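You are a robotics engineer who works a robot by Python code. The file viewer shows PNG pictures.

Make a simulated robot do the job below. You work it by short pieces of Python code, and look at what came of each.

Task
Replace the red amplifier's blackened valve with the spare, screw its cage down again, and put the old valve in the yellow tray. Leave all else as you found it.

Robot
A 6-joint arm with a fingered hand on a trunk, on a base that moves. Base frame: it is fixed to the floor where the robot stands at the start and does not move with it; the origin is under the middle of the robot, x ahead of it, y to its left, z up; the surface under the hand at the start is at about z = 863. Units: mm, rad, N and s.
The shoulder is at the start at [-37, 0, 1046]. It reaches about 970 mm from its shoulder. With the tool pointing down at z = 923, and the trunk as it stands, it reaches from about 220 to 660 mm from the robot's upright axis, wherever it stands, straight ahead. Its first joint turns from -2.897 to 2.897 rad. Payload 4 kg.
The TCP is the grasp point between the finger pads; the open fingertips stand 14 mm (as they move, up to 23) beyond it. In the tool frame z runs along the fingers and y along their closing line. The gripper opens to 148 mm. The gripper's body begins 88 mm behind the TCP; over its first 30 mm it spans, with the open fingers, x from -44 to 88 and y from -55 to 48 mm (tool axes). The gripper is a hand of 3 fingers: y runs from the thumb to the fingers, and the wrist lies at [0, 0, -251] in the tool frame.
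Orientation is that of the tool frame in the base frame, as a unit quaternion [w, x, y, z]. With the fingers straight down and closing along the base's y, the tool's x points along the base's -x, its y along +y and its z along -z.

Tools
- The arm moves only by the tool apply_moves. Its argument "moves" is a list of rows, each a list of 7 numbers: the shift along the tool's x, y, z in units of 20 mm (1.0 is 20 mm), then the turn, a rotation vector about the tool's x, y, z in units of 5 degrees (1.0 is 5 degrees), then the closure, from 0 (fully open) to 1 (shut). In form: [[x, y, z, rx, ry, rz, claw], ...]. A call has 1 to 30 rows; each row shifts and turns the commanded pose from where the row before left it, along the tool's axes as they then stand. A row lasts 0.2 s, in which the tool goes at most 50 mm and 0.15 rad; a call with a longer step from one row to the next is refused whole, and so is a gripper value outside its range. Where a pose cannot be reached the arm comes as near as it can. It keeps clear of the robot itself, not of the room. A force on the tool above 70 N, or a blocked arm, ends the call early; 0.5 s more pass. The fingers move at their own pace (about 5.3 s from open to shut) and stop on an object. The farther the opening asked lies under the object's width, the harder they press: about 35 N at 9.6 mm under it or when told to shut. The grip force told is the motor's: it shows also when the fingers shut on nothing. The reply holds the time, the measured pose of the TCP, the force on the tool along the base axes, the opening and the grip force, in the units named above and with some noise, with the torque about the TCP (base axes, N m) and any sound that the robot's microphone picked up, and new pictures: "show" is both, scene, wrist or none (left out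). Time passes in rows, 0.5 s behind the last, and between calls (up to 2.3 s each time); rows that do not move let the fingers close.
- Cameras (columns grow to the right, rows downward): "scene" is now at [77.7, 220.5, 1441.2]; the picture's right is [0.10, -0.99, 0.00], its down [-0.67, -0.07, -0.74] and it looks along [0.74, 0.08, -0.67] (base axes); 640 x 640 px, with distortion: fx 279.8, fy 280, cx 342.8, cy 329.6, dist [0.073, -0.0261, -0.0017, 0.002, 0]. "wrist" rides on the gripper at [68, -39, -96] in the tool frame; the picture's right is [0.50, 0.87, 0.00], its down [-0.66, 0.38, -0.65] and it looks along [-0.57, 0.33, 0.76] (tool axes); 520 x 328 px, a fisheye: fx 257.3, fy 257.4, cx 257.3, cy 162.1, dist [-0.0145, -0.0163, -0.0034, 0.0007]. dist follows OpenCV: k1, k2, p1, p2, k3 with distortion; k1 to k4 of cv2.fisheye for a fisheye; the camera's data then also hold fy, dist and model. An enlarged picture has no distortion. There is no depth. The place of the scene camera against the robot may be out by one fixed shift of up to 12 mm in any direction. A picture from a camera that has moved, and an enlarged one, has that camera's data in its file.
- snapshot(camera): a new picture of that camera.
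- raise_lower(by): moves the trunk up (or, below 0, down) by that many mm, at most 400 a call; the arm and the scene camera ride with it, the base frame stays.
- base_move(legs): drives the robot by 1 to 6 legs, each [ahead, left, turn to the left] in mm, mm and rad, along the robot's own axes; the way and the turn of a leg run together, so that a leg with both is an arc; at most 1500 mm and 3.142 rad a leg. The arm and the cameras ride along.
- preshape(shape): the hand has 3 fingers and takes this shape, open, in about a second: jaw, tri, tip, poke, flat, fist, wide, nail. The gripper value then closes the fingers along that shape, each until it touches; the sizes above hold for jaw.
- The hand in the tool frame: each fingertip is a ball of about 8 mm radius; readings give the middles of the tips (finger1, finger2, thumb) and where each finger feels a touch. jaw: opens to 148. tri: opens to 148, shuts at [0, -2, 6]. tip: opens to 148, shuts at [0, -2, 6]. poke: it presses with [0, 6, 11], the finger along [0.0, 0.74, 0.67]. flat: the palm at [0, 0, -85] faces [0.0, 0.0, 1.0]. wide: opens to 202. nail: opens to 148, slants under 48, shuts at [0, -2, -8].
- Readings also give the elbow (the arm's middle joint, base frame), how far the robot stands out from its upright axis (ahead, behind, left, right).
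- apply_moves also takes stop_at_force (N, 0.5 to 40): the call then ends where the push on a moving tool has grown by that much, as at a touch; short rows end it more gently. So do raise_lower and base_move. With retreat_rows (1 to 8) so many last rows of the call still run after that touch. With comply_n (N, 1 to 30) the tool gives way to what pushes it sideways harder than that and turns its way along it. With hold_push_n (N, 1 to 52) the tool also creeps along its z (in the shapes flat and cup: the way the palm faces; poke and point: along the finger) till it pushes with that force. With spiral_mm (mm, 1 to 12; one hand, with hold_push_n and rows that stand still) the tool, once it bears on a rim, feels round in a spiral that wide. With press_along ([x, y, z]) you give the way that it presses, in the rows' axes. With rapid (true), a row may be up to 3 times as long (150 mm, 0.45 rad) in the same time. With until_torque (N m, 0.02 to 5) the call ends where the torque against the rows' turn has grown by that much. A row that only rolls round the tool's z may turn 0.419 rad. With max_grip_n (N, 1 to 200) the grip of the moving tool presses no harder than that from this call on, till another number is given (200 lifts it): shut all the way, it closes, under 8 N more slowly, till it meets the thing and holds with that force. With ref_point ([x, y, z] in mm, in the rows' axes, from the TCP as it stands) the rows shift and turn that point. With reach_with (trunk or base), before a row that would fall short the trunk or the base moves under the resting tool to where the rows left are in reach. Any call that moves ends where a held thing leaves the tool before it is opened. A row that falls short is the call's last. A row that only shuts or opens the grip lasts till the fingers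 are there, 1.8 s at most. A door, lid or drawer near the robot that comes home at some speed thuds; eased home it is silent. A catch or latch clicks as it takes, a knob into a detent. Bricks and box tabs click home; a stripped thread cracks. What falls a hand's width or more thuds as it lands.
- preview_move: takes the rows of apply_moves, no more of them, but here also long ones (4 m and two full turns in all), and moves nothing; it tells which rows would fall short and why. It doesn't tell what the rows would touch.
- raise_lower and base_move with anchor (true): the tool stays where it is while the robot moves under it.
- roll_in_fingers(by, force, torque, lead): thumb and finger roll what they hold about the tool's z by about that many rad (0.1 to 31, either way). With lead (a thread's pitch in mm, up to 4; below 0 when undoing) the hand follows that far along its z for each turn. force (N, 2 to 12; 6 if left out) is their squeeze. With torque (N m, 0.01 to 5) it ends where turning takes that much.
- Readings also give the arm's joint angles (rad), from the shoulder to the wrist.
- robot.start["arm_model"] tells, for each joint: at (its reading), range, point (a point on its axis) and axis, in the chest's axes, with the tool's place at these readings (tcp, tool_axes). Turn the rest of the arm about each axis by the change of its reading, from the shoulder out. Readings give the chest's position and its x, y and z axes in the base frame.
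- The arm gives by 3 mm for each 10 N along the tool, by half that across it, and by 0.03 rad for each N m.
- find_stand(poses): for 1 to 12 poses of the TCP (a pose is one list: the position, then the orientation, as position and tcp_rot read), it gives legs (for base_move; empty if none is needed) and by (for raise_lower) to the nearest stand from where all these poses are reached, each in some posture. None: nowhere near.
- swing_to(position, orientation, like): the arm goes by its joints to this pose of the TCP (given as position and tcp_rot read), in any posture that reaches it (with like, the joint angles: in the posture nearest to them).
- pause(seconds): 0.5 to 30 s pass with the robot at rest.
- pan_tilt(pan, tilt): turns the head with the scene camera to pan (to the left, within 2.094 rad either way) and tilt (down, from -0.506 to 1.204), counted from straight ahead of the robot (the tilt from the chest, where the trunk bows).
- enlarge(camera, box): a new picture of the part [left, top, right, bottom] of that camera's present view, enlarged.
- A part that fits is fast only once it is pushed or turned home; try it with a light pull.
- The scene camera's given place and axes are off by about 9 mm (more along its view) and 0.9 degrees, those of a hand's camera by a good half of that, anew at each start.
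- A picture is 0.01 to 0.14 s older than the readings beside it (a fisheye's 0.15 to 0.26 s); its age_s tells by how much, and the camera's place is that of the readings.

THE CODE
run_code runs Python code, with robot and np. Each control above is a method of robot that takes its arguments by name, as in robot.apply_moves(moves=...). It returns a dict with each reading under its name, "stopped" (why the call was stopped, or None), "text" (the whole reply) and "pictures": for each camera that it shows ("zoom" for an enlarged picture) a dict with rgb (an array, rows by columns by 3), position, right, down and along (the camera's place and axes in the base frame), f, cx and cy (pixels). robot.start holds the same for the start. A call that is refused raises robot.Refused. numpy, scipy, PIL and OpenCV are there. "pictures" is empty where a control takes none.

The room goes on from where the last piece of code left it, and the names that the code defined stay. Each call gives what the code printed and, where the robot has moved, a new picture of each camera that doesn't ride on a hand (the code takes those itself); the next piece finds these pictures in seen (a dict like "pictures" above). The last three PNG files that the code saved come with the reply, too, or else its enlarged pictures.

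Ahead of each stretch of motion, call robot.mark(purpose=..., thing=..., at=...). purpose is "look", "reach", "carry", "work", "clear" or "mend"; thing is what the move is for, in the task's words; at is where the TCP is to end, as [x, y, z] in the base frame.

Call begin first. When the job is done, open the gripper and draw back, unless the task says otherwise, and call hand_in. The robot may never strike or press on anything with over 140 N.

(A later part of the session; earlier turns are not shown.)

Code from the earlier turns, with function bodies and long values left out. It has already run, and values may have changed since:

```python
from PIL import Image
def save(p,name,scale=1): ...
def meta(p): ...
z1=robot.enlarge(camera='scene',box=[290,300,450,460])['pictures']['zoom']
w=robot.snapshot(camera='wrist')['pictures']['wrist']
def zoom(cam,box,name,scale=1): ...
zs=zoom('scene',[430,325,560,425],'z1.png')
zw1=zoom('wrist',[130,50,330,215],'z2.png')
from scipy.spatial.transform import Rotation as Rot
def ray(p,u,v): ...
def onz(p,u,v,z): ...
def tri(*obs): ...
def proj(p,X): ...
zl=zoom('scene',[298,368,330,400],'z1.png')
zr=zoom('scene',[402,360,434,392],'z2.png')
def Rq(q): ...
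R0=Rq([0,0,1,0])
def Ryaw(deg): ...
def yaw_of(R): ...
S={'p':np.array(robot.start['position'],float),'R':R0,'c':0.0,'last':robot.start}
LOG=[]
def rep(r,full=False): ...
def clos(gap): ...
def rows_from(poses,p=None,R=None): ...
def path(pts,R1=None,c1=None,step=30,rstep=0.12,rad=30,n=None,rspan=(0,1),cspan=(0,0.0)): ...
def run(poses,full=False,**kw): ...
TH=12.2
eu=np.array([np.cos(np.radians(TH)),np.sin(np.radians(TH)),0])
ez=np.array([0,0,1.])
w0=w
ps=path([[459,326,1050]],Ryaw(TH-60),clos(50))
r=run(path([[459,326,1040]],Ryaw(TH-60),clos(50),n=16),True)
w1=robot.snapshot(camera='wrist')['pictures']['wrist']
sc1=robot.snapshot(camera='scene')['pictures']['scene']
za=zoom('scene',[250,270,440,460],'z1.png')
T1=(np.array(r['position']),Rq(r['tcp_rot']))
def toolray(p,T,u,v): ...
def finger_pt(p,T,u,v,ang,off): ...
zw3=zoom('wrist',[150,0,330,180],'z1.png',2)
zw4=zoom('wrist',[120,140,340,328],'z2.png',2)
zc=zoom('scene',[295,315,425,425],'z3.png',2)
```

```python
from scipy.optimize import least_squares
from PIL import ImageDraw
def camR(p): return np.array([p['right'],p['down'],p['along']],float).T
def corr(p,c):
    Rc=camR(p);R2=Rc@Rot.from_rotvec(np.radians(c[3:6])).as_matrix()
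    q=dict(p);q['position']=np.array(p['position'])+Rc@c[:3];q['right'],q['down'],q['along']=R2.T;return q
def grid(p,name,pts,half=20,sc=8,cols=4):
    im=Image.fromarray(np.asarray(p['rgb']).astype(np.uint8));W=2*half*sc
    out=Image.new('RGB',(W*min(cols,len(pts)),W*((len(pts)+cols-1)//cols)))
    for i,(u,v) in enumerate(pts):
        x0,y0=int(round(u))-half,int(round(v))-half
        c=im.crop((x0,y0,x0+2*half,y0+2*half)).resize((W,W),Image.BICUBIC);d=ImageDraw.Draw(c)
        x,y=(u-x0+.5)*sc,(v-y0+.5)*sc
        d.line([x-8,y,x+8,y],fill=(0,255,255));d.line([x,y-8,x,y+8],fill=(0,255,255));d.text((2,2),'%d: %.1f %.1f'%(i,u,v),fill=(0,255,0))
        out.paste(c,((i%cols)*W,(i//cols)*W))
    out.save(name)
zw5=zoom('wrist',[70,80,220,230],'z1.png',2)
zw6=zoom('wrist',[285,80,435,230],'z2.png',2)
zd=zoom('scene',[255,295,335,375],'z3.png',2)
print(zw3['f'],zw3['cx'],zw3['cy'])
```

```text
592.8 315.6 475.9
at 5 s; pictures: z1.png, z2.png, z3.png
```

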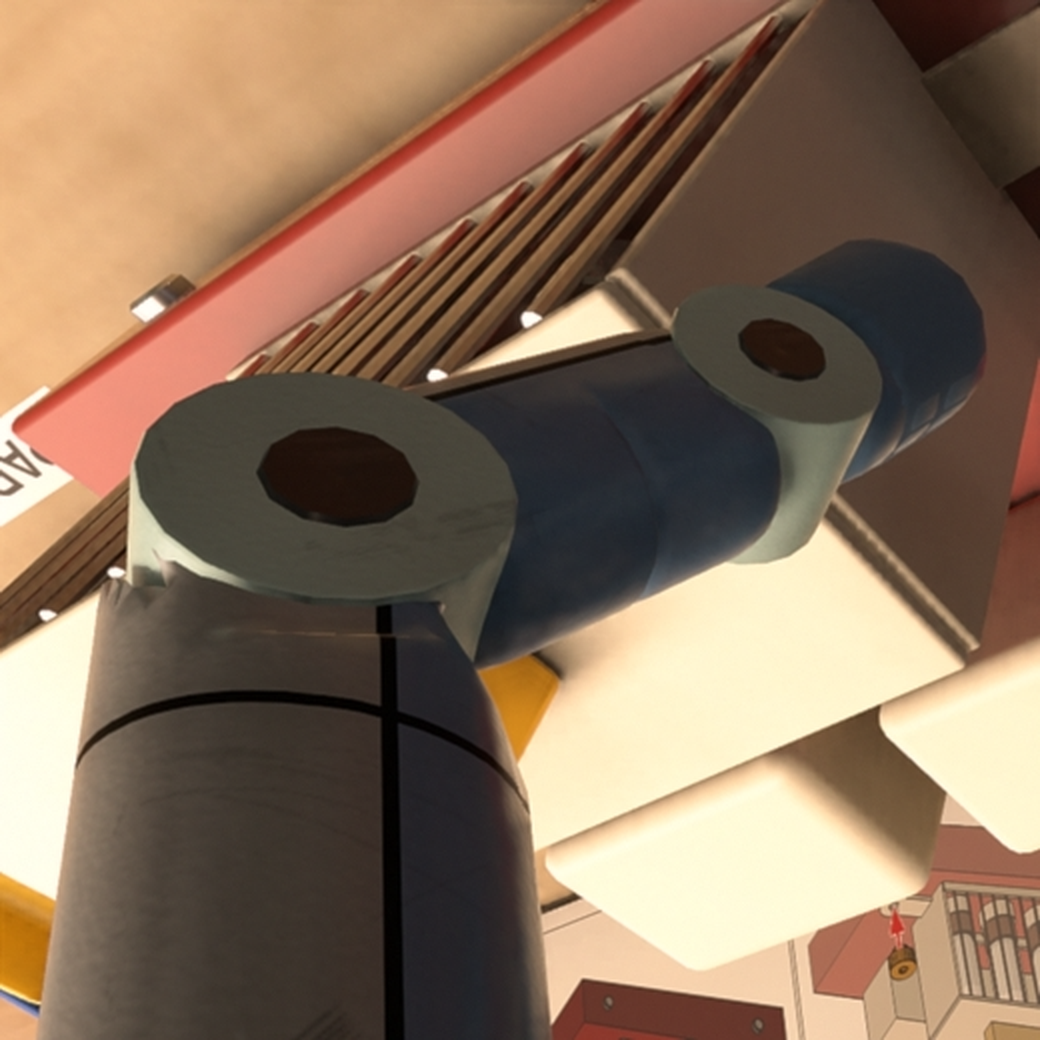

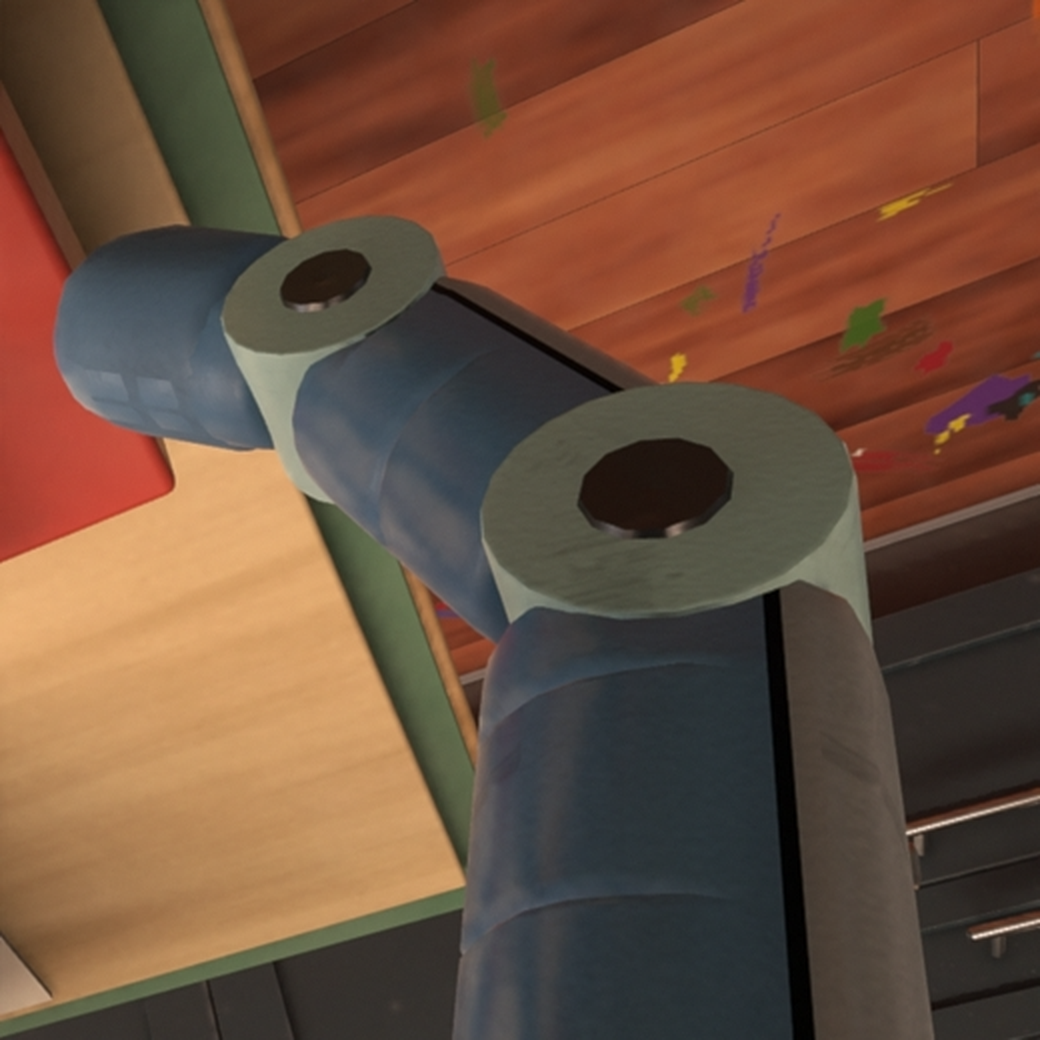

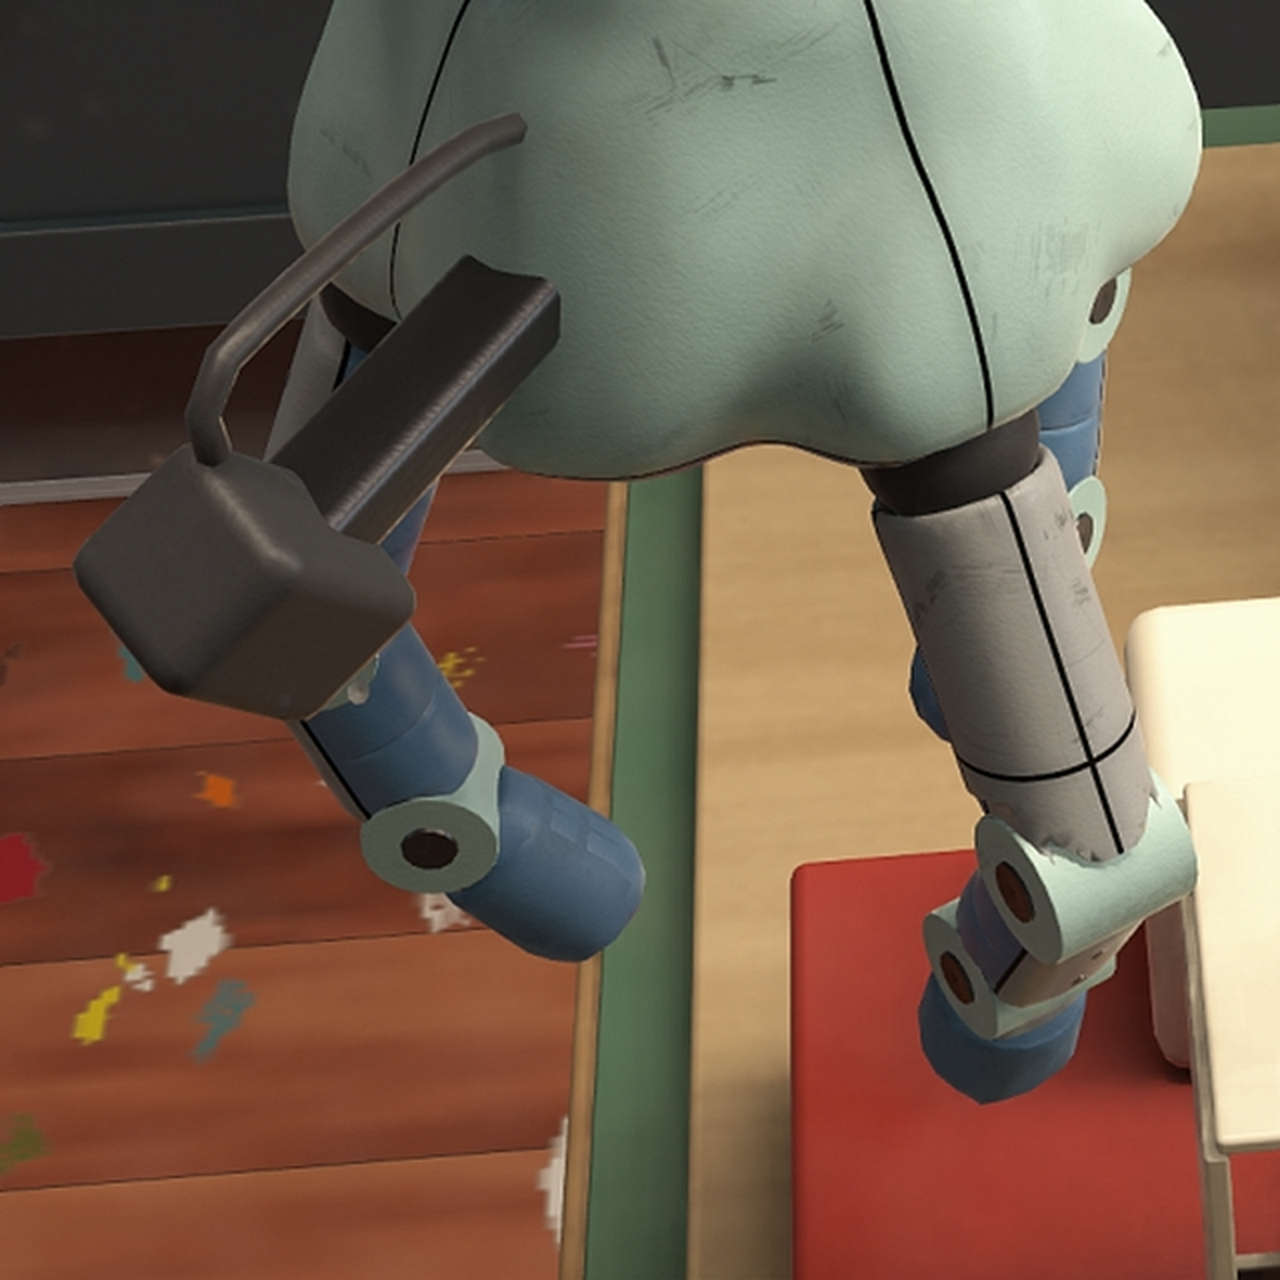

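```python
ze=zoom('scene',[190,310,300,420],'z1.png',2)
zw7=zoom('wrist',[340,50,470,180],'z2.png',2)
save(zw1,'z3.png',2)
```

```text
at 5 s; pictures: z1.png, z2.png, z3.png
```

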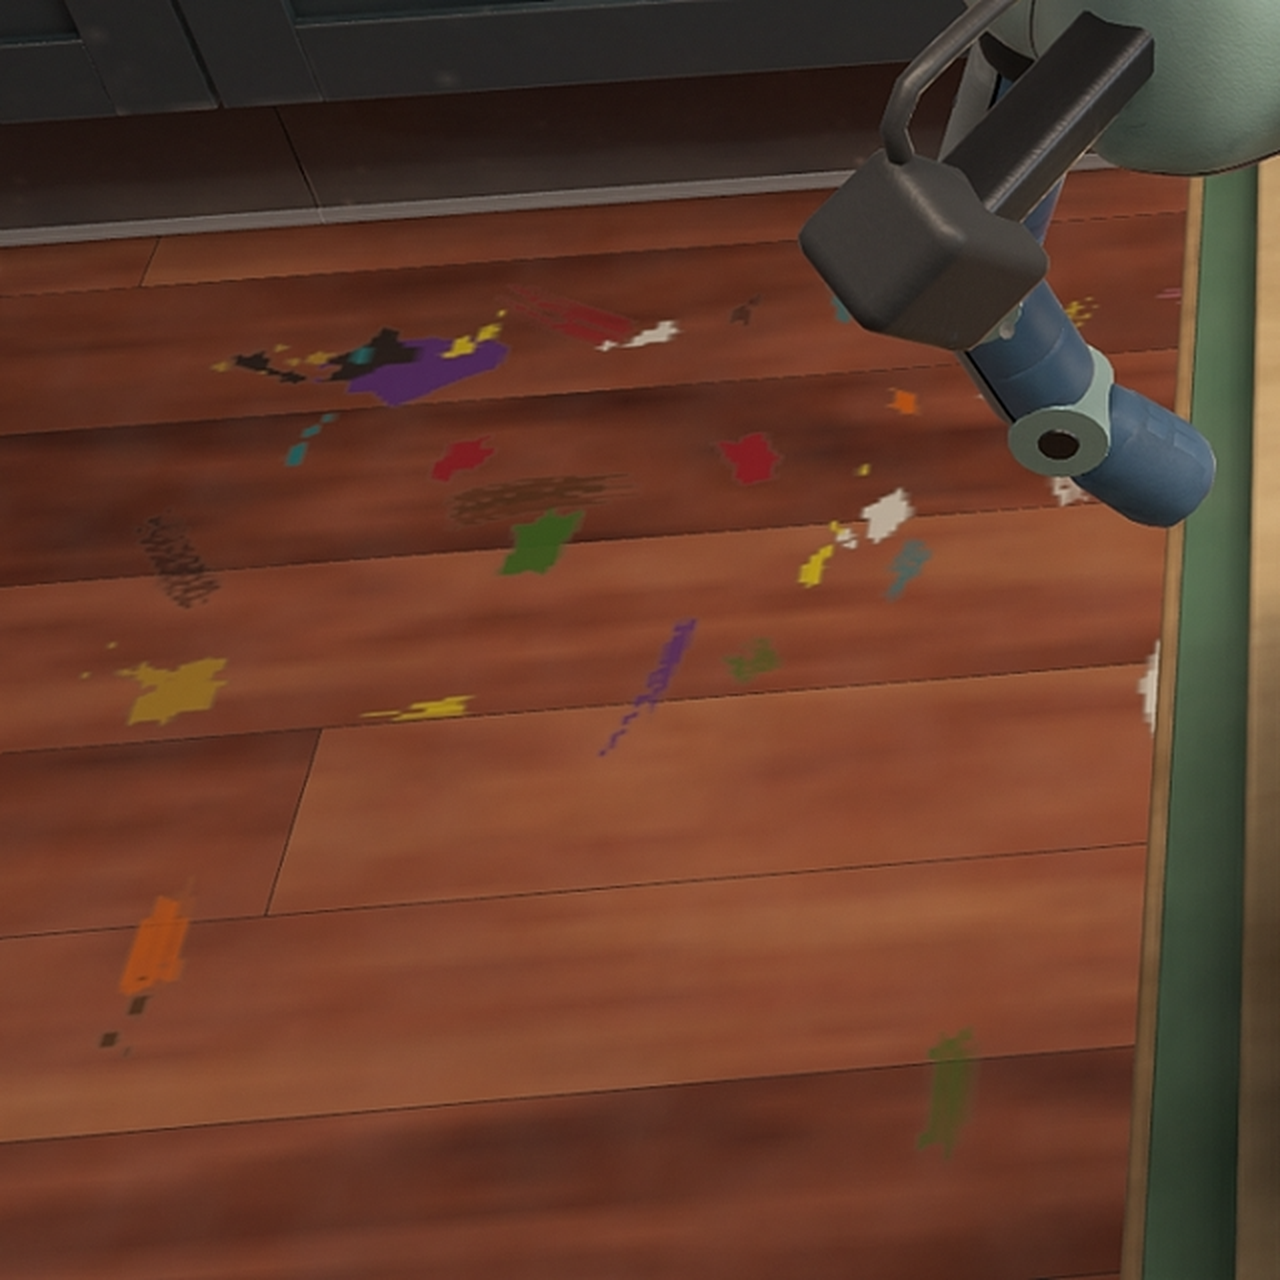

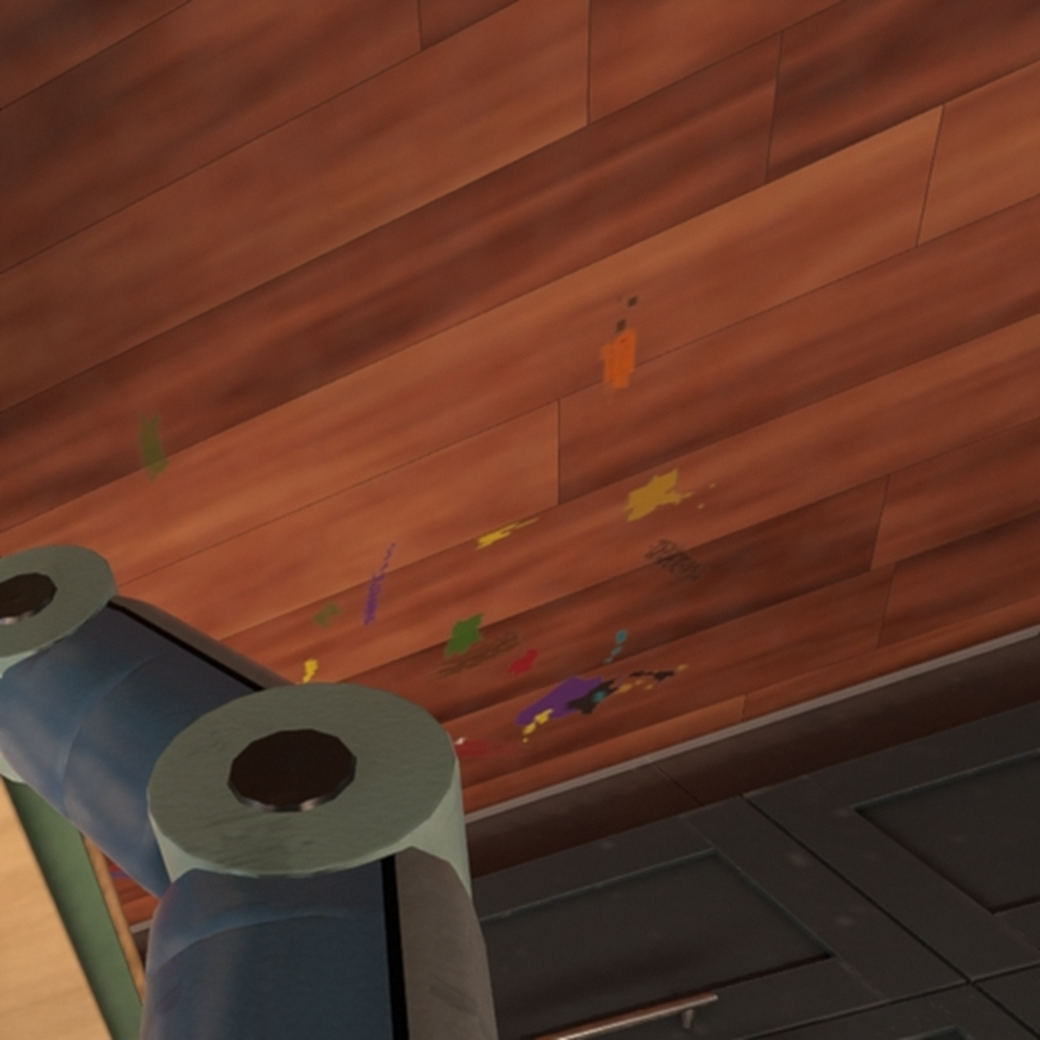

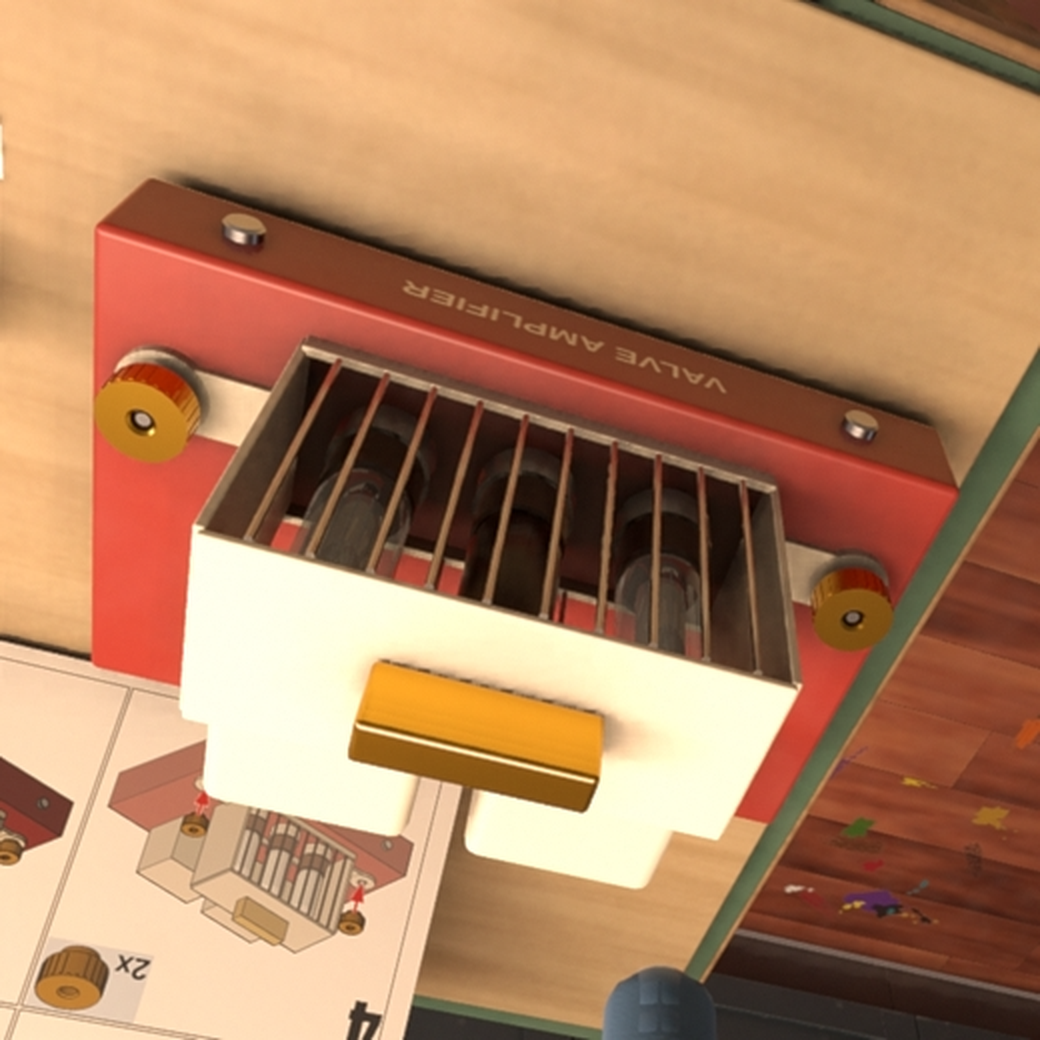

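```python
def h(p,U,V,s=2,sig=1.0): return (p,(U+.5)/s-.5,(V+.5)/s-.5,sig)
def iswrist(p): return p['position'][2]<1300
ft1=r['fingertips']
OBS={
'Lstud':[h(zl,316,307,1,2),h(zw1,853,618),h(zw3,553,480)],
'Lnut':[h(zl,316,299,1,2),h(zw1,853,619),h(zw3,553,483)],
'Rstud':[h(zr,311,288,1,2),h(zw1,143,419)],
'Rnut':[h(zr,312,279,1,2),h(zw1,142,422)],
'cTFL':[h(zc,358,610),h(zw1,795,686),h(zw5,612,279)],
'cTFR':[h(zc,1119,543),h(zw1,200,530)],
'cTBL':[h(zd,1187,786,2,2),h(zw5,963,664),h(zw1,718,839)],
'cTBR':[h(zc,1043,327),h(zw1,186,719)],
'cBFL':[h(zc,371,926,2,2),h(zw3,275,390)],
'fl1':[h(zw3,350,491),h(zw1,788,543,2,5)],
'aBL':[h(zd,792,867,2,2),h(zw3,915,881,2,1.5)],
'green':[h(ze,541,543),h(zw7,465,634),h(zw1,858,828)],
'yel':[h(ze,177,690),h(zw7,655,495),h(zw1,991,817)],
'red':[h(ze,463,458),h(zw7,523,662),h(zw1,873,865)],
'dot':[h(ze,109,1040),h(zw7,632,301)],
'j1':[h(ze,267,915),h(zw7,559,400)],
'j2':[h(ze,322,729),h(zw7,558,504)],
'olive':[h(ze,948,1092,2,3),h(zw7,151,446,2,2)],
'shx':[h(zw4,388,673),h(zw1,17,1009)],
'shn':[h(zw4,416,641),h(zw1,68,992)],
'shn2':[h(zw5,903,968),h(zw1,194,829)],
'shn3':[h(zc,654,89),h(zw1,350,927)],
'tk1':[h(zw5,338,474),h(zd,1013,891)],
'tk2':[h(zw5,782,348),h(zd,956,978)],
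'f1k2':[h(zw6,325,278),h(zd,429,849)],
'tipf1':[h(zw3,903,740,2,4),h(zd,577,890,2,3)],
'tipf2':[h(zw4,654,261,2,2)],
'tipth':[h(zw3,318,735,2,4),h(zd,998,1028,2,3)],
}
del OBS['fl1']
KNOWN={k:(T1[0]+T1[1].apply(t),0.5) for k,t in zip(('tipf1','tipf2','tipth'),ft1)}
ZK={k:(0,2) for k in ('green','yel','red','dot','j1','j2','olive')}
SAMEZ=[('Lstud','Rstud'),('Lnut','Rnut'),('cTFL','cTFR'),('cTFL','cTBL'),('cTFL','cTBR')]
SAMEXY=[('Lstud','Lnut'),('Rstud','Rnut')]
CAL={'s':np.zeros(6),'w':np.zeros(6)}
def C(p): return corr(p,CAL['w' if iswrist(p) else 's'])
def BA(verbose=True):
    names=list(OBS);x0=[CAL['s'],CAL['w']]
    for k in names:
        if k in KNOWN: x0.append(KNOWN[k][0])
        elif k in ZK: x0.append(onz(*OBS[k][0][:3],ZK[k][0]))
        else: x0.append(tri(*[(C(o[0]),o[1],o[2]) for o in OBS[k]])[0])
    x0=np.concatenate(x0)
    def res(x,lab=False):
        cs,cw=x[:6],x[6:12];P={k:x[12+3*i:15+3*i] for i,k in enumerate(names)};cache={}
        R=[cs/[8,8,10,.55,.55,.55],cw/[3,3,4,.35,.35,.35]];L={}
        for k in names:
            L[k]=[]
            for p,u,v,s in OBS[k]:
                if id(p) not in cache: cache[id(p)]=corr(p,cw if iswrist(p) else cs)
                e=(proj(cache[id(p)],P[k])-[u,v]);R.append(e/s);L[k].append(np.round(e,1).tolist())
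            if k in KNOWN: R.append((P[k]-KNOWN[k][0])/KNOWN[k][1])
            if k in ZK: R.append([(P[k][2]-ZK[k][0])/ZK[k][1]])
        for a,b in SAMEZ: R.append([(P[a][2]-P[b][2])/0.4])
        for a,b in SAMEXY: R.append((P[a][:2]-P[b][:2])/0.2)
        return (P,L) if lab else np.concatenate(R)
    s=least_squares(res,x0,loss='soft_l1',f_scale=2,x_scale='jac')
    cov=np.sqrt(np.diag(np.linalg.pinv(s.jac.T@s.jac)))
    CAL['s'],CAL['w']=s.x[:6],s.x[6:12];P,L=res(s.x,True)
    print('scene',CAL['s'],cov[:6],'\nwrist',CAL['w'],cov[6:12],'cost',s.cost)
    if verbose:
        for i,k in enumerate(names):
            if verbose is True or k in verbose: print(k,P[k],cov[12+3*i:15+3*i],L[k])
    return P
P=BA()
for k in ('tk1','tk2','f1k2'): print(k,T1[1].inv().apply(P[k]-T1[0]))
```

```text
scene [ 4.39 -2.59 12.16 -0.61 -0.15  1.  ] [1.49 1.22 2.45 0.11 0.15 0.16] 
wrist [ 3.35  3.45 -3.25  0.54  0.17 -0.04] [0.71 0.54 1.47 0.09 0.14 0.17] cost 29.045298443109147
Lstud [445.16 320.49 942.53] [0.77 0.51 1.13] [[0.5, 0.8], [0.2, 0.3], [0.1, 0.2]]
Lnut [445.16 320.47 944.3 ] [0.77 0.51 1.14] [[-0.3, 1.6], [0.5, 1.4], [-0.2, 0.6]]
Rstud [489.48  98.26 942.48] [0.81 0.78 1.17] [[-0.5, -0.8], [0.3, -0.3]]
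Rnut [489.51  98.3  944.34] [0.81 0.78 1.17] [[0.2, 0.4], [-0.3, -0.2]]
cTFL [ 424.14  276.51 1025.8 ] [0.74 0.53 1.04] [[-0.1, 1.6], [2.3, 1.4], [-0.5, 1.1]]
cTFR [ 453.36  131.31 1025.79] [0.83 0.64 1.11] [[0.3, 0.4], [0.1, 0.5]]
cTBL [ 482.71  287.23 1026.27] [0.72 0.47 1.06] [[1.5, 0.8], [0.7, -0.5], [-0.9, -0.1]]
cTBR [ 512.63  143.06 1025.84] [0.91 0.64 1.11] [[-1.0, -0.2], [-1.0, -0.7]]
cBFL [421.65 277.62 924.62] [0.83 0.74 1.77] [[0.2, -0.2], [0.0, -0.0]]
aBL [560.76 365.04 922.74] [3.51 1.   4.12] [[0.4, -0.9], [0.1, -0.8]]
green [1305.37 1079.81    0.15] [4.81 4.33 2.  ] [[-0.3, 0.2], [0.1, 0.1], [-1.0, -0.0]]
yel [1181.09 1245.72    0.2 ] [4.94 4.45 1.99] [[-0.4, -0.1], [-0.3, -0.4], [-1.5, 0.1]]
red [1368.06 1152.24    0.14] [5.19 4.66 2.  ] [[-0.1, 0.4], [0.6, 0.0], [-1.8, 0.3]]
dot [ 956.6  1176.32   -0.21] [4.38 3.83 1.99] [[0.3, -0.2], [0.3, -0.6]]
j1 [1038.13 1128.33   -0.14] [4.41 3.85 1.99] [[0.1, -0.4], [-0.0, -0.8]]
j2 [1161.19 1150.99   -0.11] [4.73 4.18 2.  ] [[0.3, -0.1], [0.4, -0.4]]
olive [962.23 736.29   0.01] [4.21 3.63 2.  ] [[0.3, 0.3], [0.3, 0.1]]
shx [724.04 125.37 995.3 ] [1.83 1.25 1.57] [[0.4, 1.3], [0.1, -1.3]]
shn [717.05 139.51 987.37] [1.82 1.21 1.55] [[0.3, 0.9], [0.1, -0.9]]
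shn2 [676.5  157.86 926.84] [1.54 1.15 1.64] [[0.1, 0.5], [0.2, -0.8]]
shn3 [676.51 229.45 949.9 ] [5.92 0.93 4.8 ] [[-0.1, 0.2], [-0.2, 0.3]]
tk1 [ 410.07  294.11 1084.38] [0.81 0.54 1.07] [[0.0, -0.3], [0.2, -0.5]]
tk2 [ 423.4   304.94 1054.79] [0.8  0.51 1.06] [[0.1, -0.5], [0.4, -0.7]]
f1k2 [ 443.01  372.1  1049.56] [1.33 0.76 1.74] [[-0.0, 0.0], [-0.1, 0.0]]
tipf1 [ 451.92  358.9  1034.82] [0.46 0.46 0.47] [[-9.3, -2.4], [-2.2, -2.2]]
tipf2 [ 491.25  315.35 1035.07] [0.48 0.44 0.48] [[-1.1, -1.1]]
tipth [ 434.83  304.17 1034.03] [0.48 0.48 0.48] [[3.1, 0.7], [-2.2, -2.7]]
tk1 [  9.23 -58.67 -43.22]
tk2 [  8.32 -41.5  -13.65]
f1k2 [45.16 17.99 -8.39]
at 5 s; pictures: none, as the robot has not moved
```

```python
print('wrist only raw',tri(OBS['Lstud'][1][:3],OBS['Lstud'][2][:3]),tri(OBS['cTFL'][1][:3],OBS['cTFL'][2][:3]))
def trc(*obs): return tri(*[(C(o[0]),o[1],o[2]) for o in obs])
print('amp bottom FL',trc(h(zc,118,1118),h(zw1,936,426),h(zw3,545,76)))
print('amp top FL',trc(h(zc,99,1010),h(zw1,955,490),h(zw3,528,100)))
zf=zoom('scene',[275,400,375,500],'z1.png',2)
zw8=zoom('wrist',[220,170,380,300],'z2.png',2)
save(w0,'z3.png',3)
```

```text
wrist only raw (array([445.8 , 316.38, 942.73]), [1.94, 1.94]) (array([ 425.22,  272.36, 1022.48]), [2.18, 2.18])
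amp bottom FL (array([397.86, 332.79, 876.27]), [1.31, 1.24, 0.52])
amp top FL (array([398.42, 332.42, 919.33]), [1.29, 1.25, 0.97])
at 5 s; pictures: z1.png, z2.png, z3.png
```

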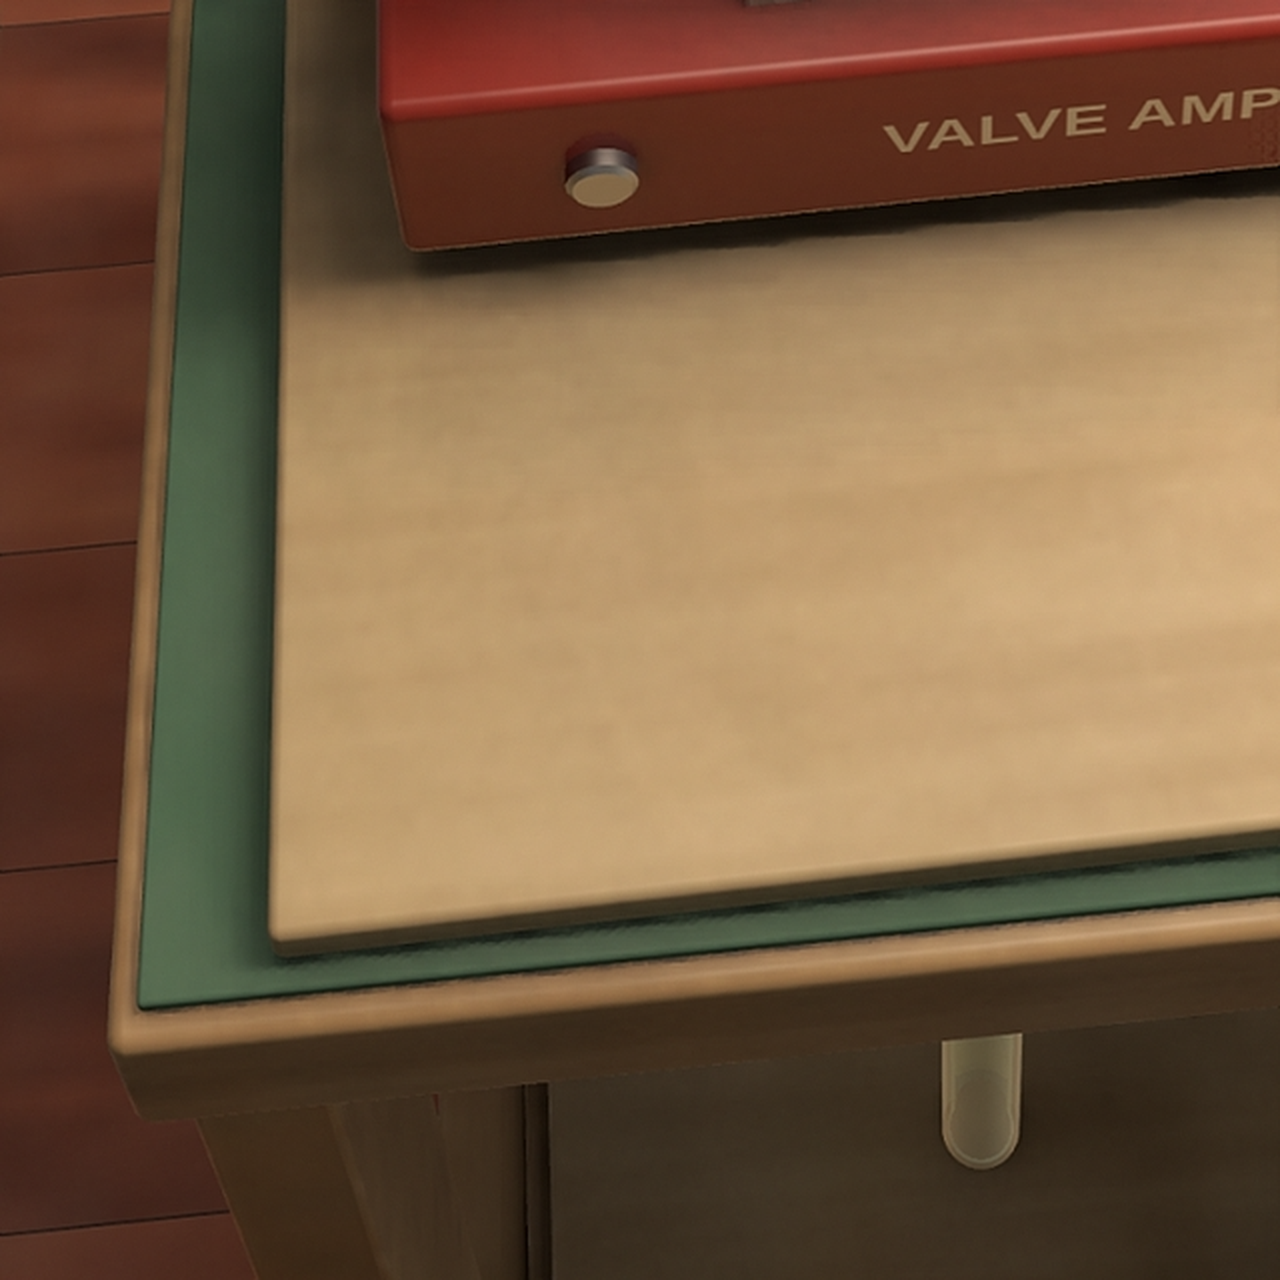

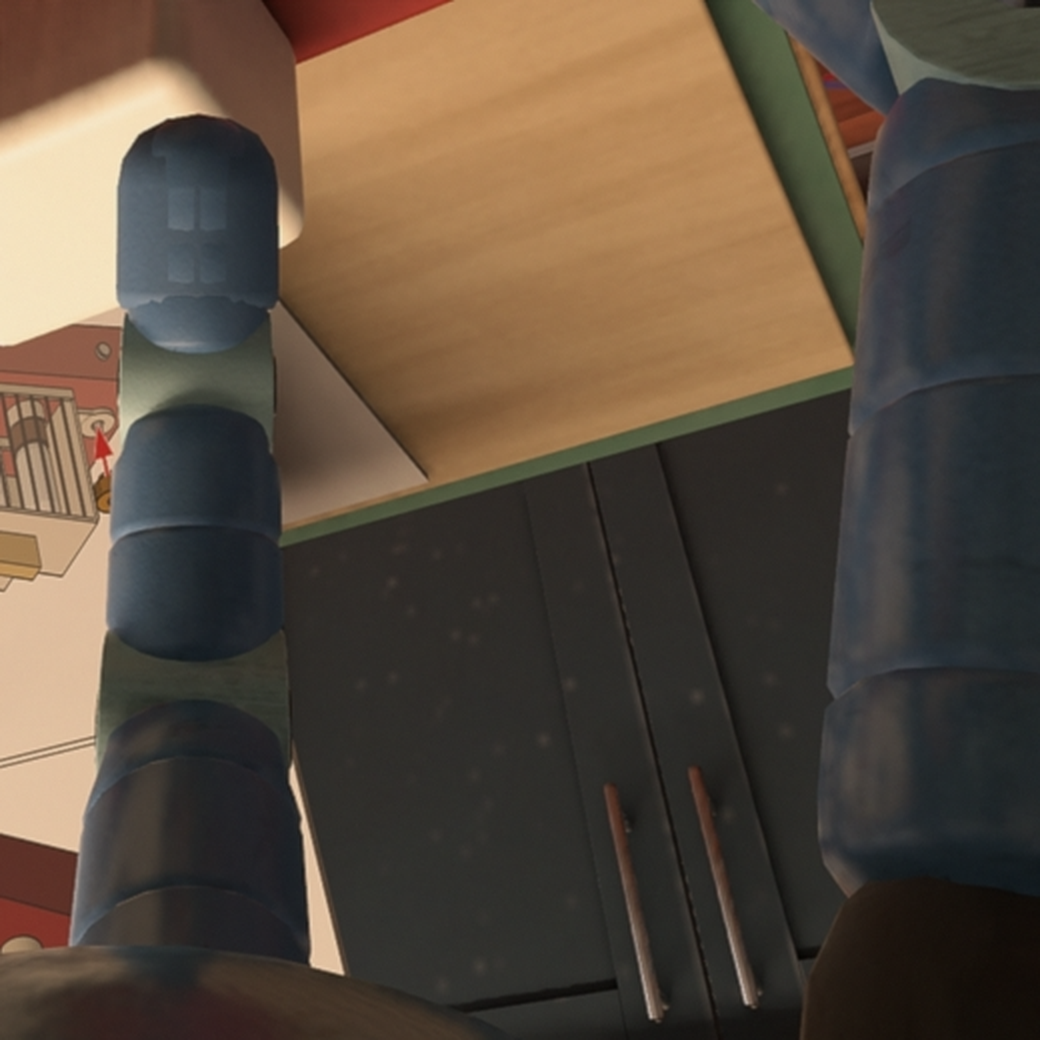

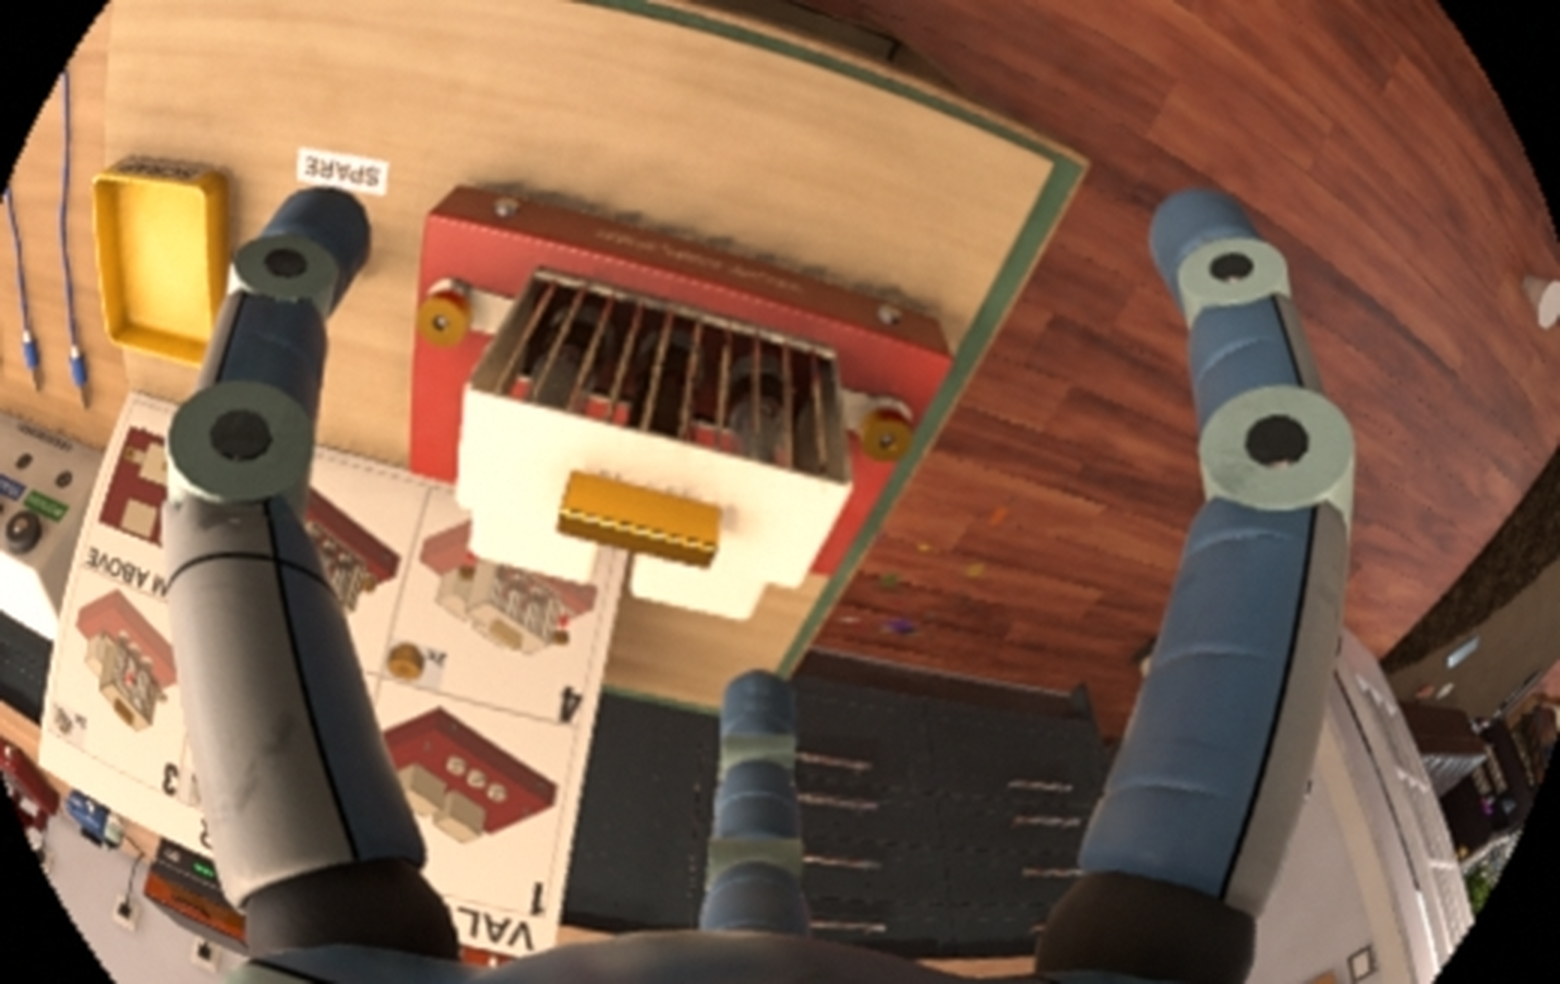

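```python
d=P['Lnut']-P['Rnut'];TH=float(np.degrees(np.arctan2(-d[0],d[1])));print(TH,np.linalg.norm(d))
eu=np.array([np.cos(np.radians(TH)),np.sin(np.radians(TH)),0]);ev=np.array([-eu[1],eu[0],0])
C0=(P['Lnut']+P['Rnut'])/2;C0[2]=0
def uv(X): X=np.array(X)-C0;return np.array([X@eu,X@ev,X[2]])
def W(u,v,z): return C0+eu*u+ev*v+ez*z
def onzc(o,z): return onz(C(o[0]),o[1],o[2],z)
for k in ('Lnut','cTFL','cTFR','cTBL','cTBR','cBFL','aBL'): print(k,uv(P[k]))
print('cage BBL',uv(onzc(h(zw3,475,668),922)),'BFL',uv(onzc(h(zw3,275,390),922)))
for U in [(590,823),(440,888),(690,955),(610,835)]: print('trafo base',uv(onzc(h(zw3,*U),922)))
print('trafo scene base',uv(onzc(h(zc,322,555),922)))
print('trafo top BL',[uv(x) if i==0 else x for i,x in enumerate(trc(h(zc,308,281),h(zw1,642,886)))])
print('board FL',trc(h(zf,271,940),h(w0,1054,163,3)),'board BL',trc(h(zw8,856,366),h(z1,36,27,1)))
print('label',trc(h(zs,224,470,1),h(w0,300,148,3)),trc(h(zs,90,486,1),h(w0,389,162,3)))
for nm,a,b in [('hTBL',(566,365),(588,812)),('hTBR',(868,339),(348,757)),('hBFL',(574,492),(603,713)),('hBFR',(872,466),(375,660))]:
    X,e=trc(h(zc,*a),h(zw1,*b));print(nm,uv(X),e, uv(onzc(h(zc,*a),1026)),uv(onzc(h(zw1,*b),1026)), uv(onzc(h(zc,*a),1046)),uv(onzc(h(zw1,*b),1046)))
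print('nut dia',np.linalg.norm(onzc(h(zw3,472,480),944)-onzc(h(zw3,633,482),944)))
```

```text
11.28914669594665 226.54995245524043
Lnut [  0.   113.27 944.3 ]
cTFL [ -29.22   74.28 1025.8 ]
cTFR [ -28.98  -73.83 1025.79]
cTBL [  30.32   73.33 1026.27]
cTBR [  31.44  -73.9  1025.84]
cBFL [-31.44  75.86 924.62]
aBL [122.09 134.35 922.74]
cage BBL [ 29.19  75.63 922.  ] BFL [-31.18  74.88 922.  ]
trafo base [ 72.74  76.84 922.  ]
trafo base [ 71.33  37.36 922.  ]
trafo base [117.67  78.53 922.  ]
trafo base [ 77.69  79.11 922.  ]
trafo scene base [ 76.45  79.76 922.  ]
trafo top BL [array([119.36,  77.85, 972.67]), [0.46, 0.46]]
board FL (array([289.93, 334.15, 866.35]), [0.8, 0.8]) board BL (array([783.79, 431.57, 878.95]), [0.65, 0.65])
label (array([471.5 , -36.63, 869.08]), [0.27, 0.27]) (array([459.3 ,  22.6 , 867.95]), [0.44, 0.44])
hTBL [   7.35   29.87 1050.24] [0.48, 0.48] [  31.83   26.51 1026.  ] [  31.76   35.52 1026.  ] [  12.19   29.2  1046.  ] [  11.05   30.83 1046.  ]
hTBR [   7.56  -29.93 1050.16] [0.49, 0.49] [  31.97  -37.12 1026.  ] [  31.89  -31.39 1026.  ] [  12.32  -31.32 1046.  ] [  11.17  -30.1  1046.  ]
hBFL [  -3.49   29.35 1024.99] [0.71, 0.71] [  -3.45   29.46 1026.  ] [  -5.31   29.   1026.  ] [ -21.37   32.01 1046.  ] [ -22.71   24.9  1046.  ]
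hBFR [  -5.87  -29.78 1028.39] [0.18, 0.18] [  -3.48  -30.46 1026.  ] [  -4.01  -29.93 1026.  ] [ -21.39  -24.98 1046.  ] [ -21.52  -28.77 1046.  ]
nut dia 26.258153669938647
at 5 s; pictures: none, as the robot has not moved
```

```python
def off(): return np.array(S['last']['position'])-S['p']
def Tnow(): return (np.array(S['last']['position']),Rq(S['last']['tcp_rot']))
tgt=P['Lnut'].copy();tgt[2]=944.8
robot.mark(purpose='reach',thing='left cage nut',at=tgt.tolist())
o=off()*0.7
r=run(path([tgt-o+[0,0,70],tgt-o],Ryaw(TH-60),step=8,rspan=(0,0.4)),stop_at_force=6)
T2=Tnow();ft2=r['fingertips'];print(off())
zw9=zoom('wrist',[160,40,350,230],'z1.png',2)
zg=zoom('scene',[270,320,360,410],'z2.png',2)
print(proj(C(zw9),P['Lnut'])*2)
```

```text
{'stopped': None, 'clock': 9.2, 'position': [445.3, 319.4, 944.8], 'contact_force': [-0.3, 0.6, 0.1], 'ft_torque': [-0.02, 0.03, -0.02], 'finger_gap': 49.8, 'grip_force': 0.1, 'fingertips': [[29.3, 15.6, 6.3], [-29.3, 15.7, 6.1], [0.2, -32.9, 6.9]]} ypr [-48.52   0.05  -0.1 ]
{"joints allow a turn about the tool's z of": [2.967, -2.967]}
[ 0.7  -0.72  0.77]
[512.28 614.69]
at 9 s; pictures: scene, z1.png, z2.png
```

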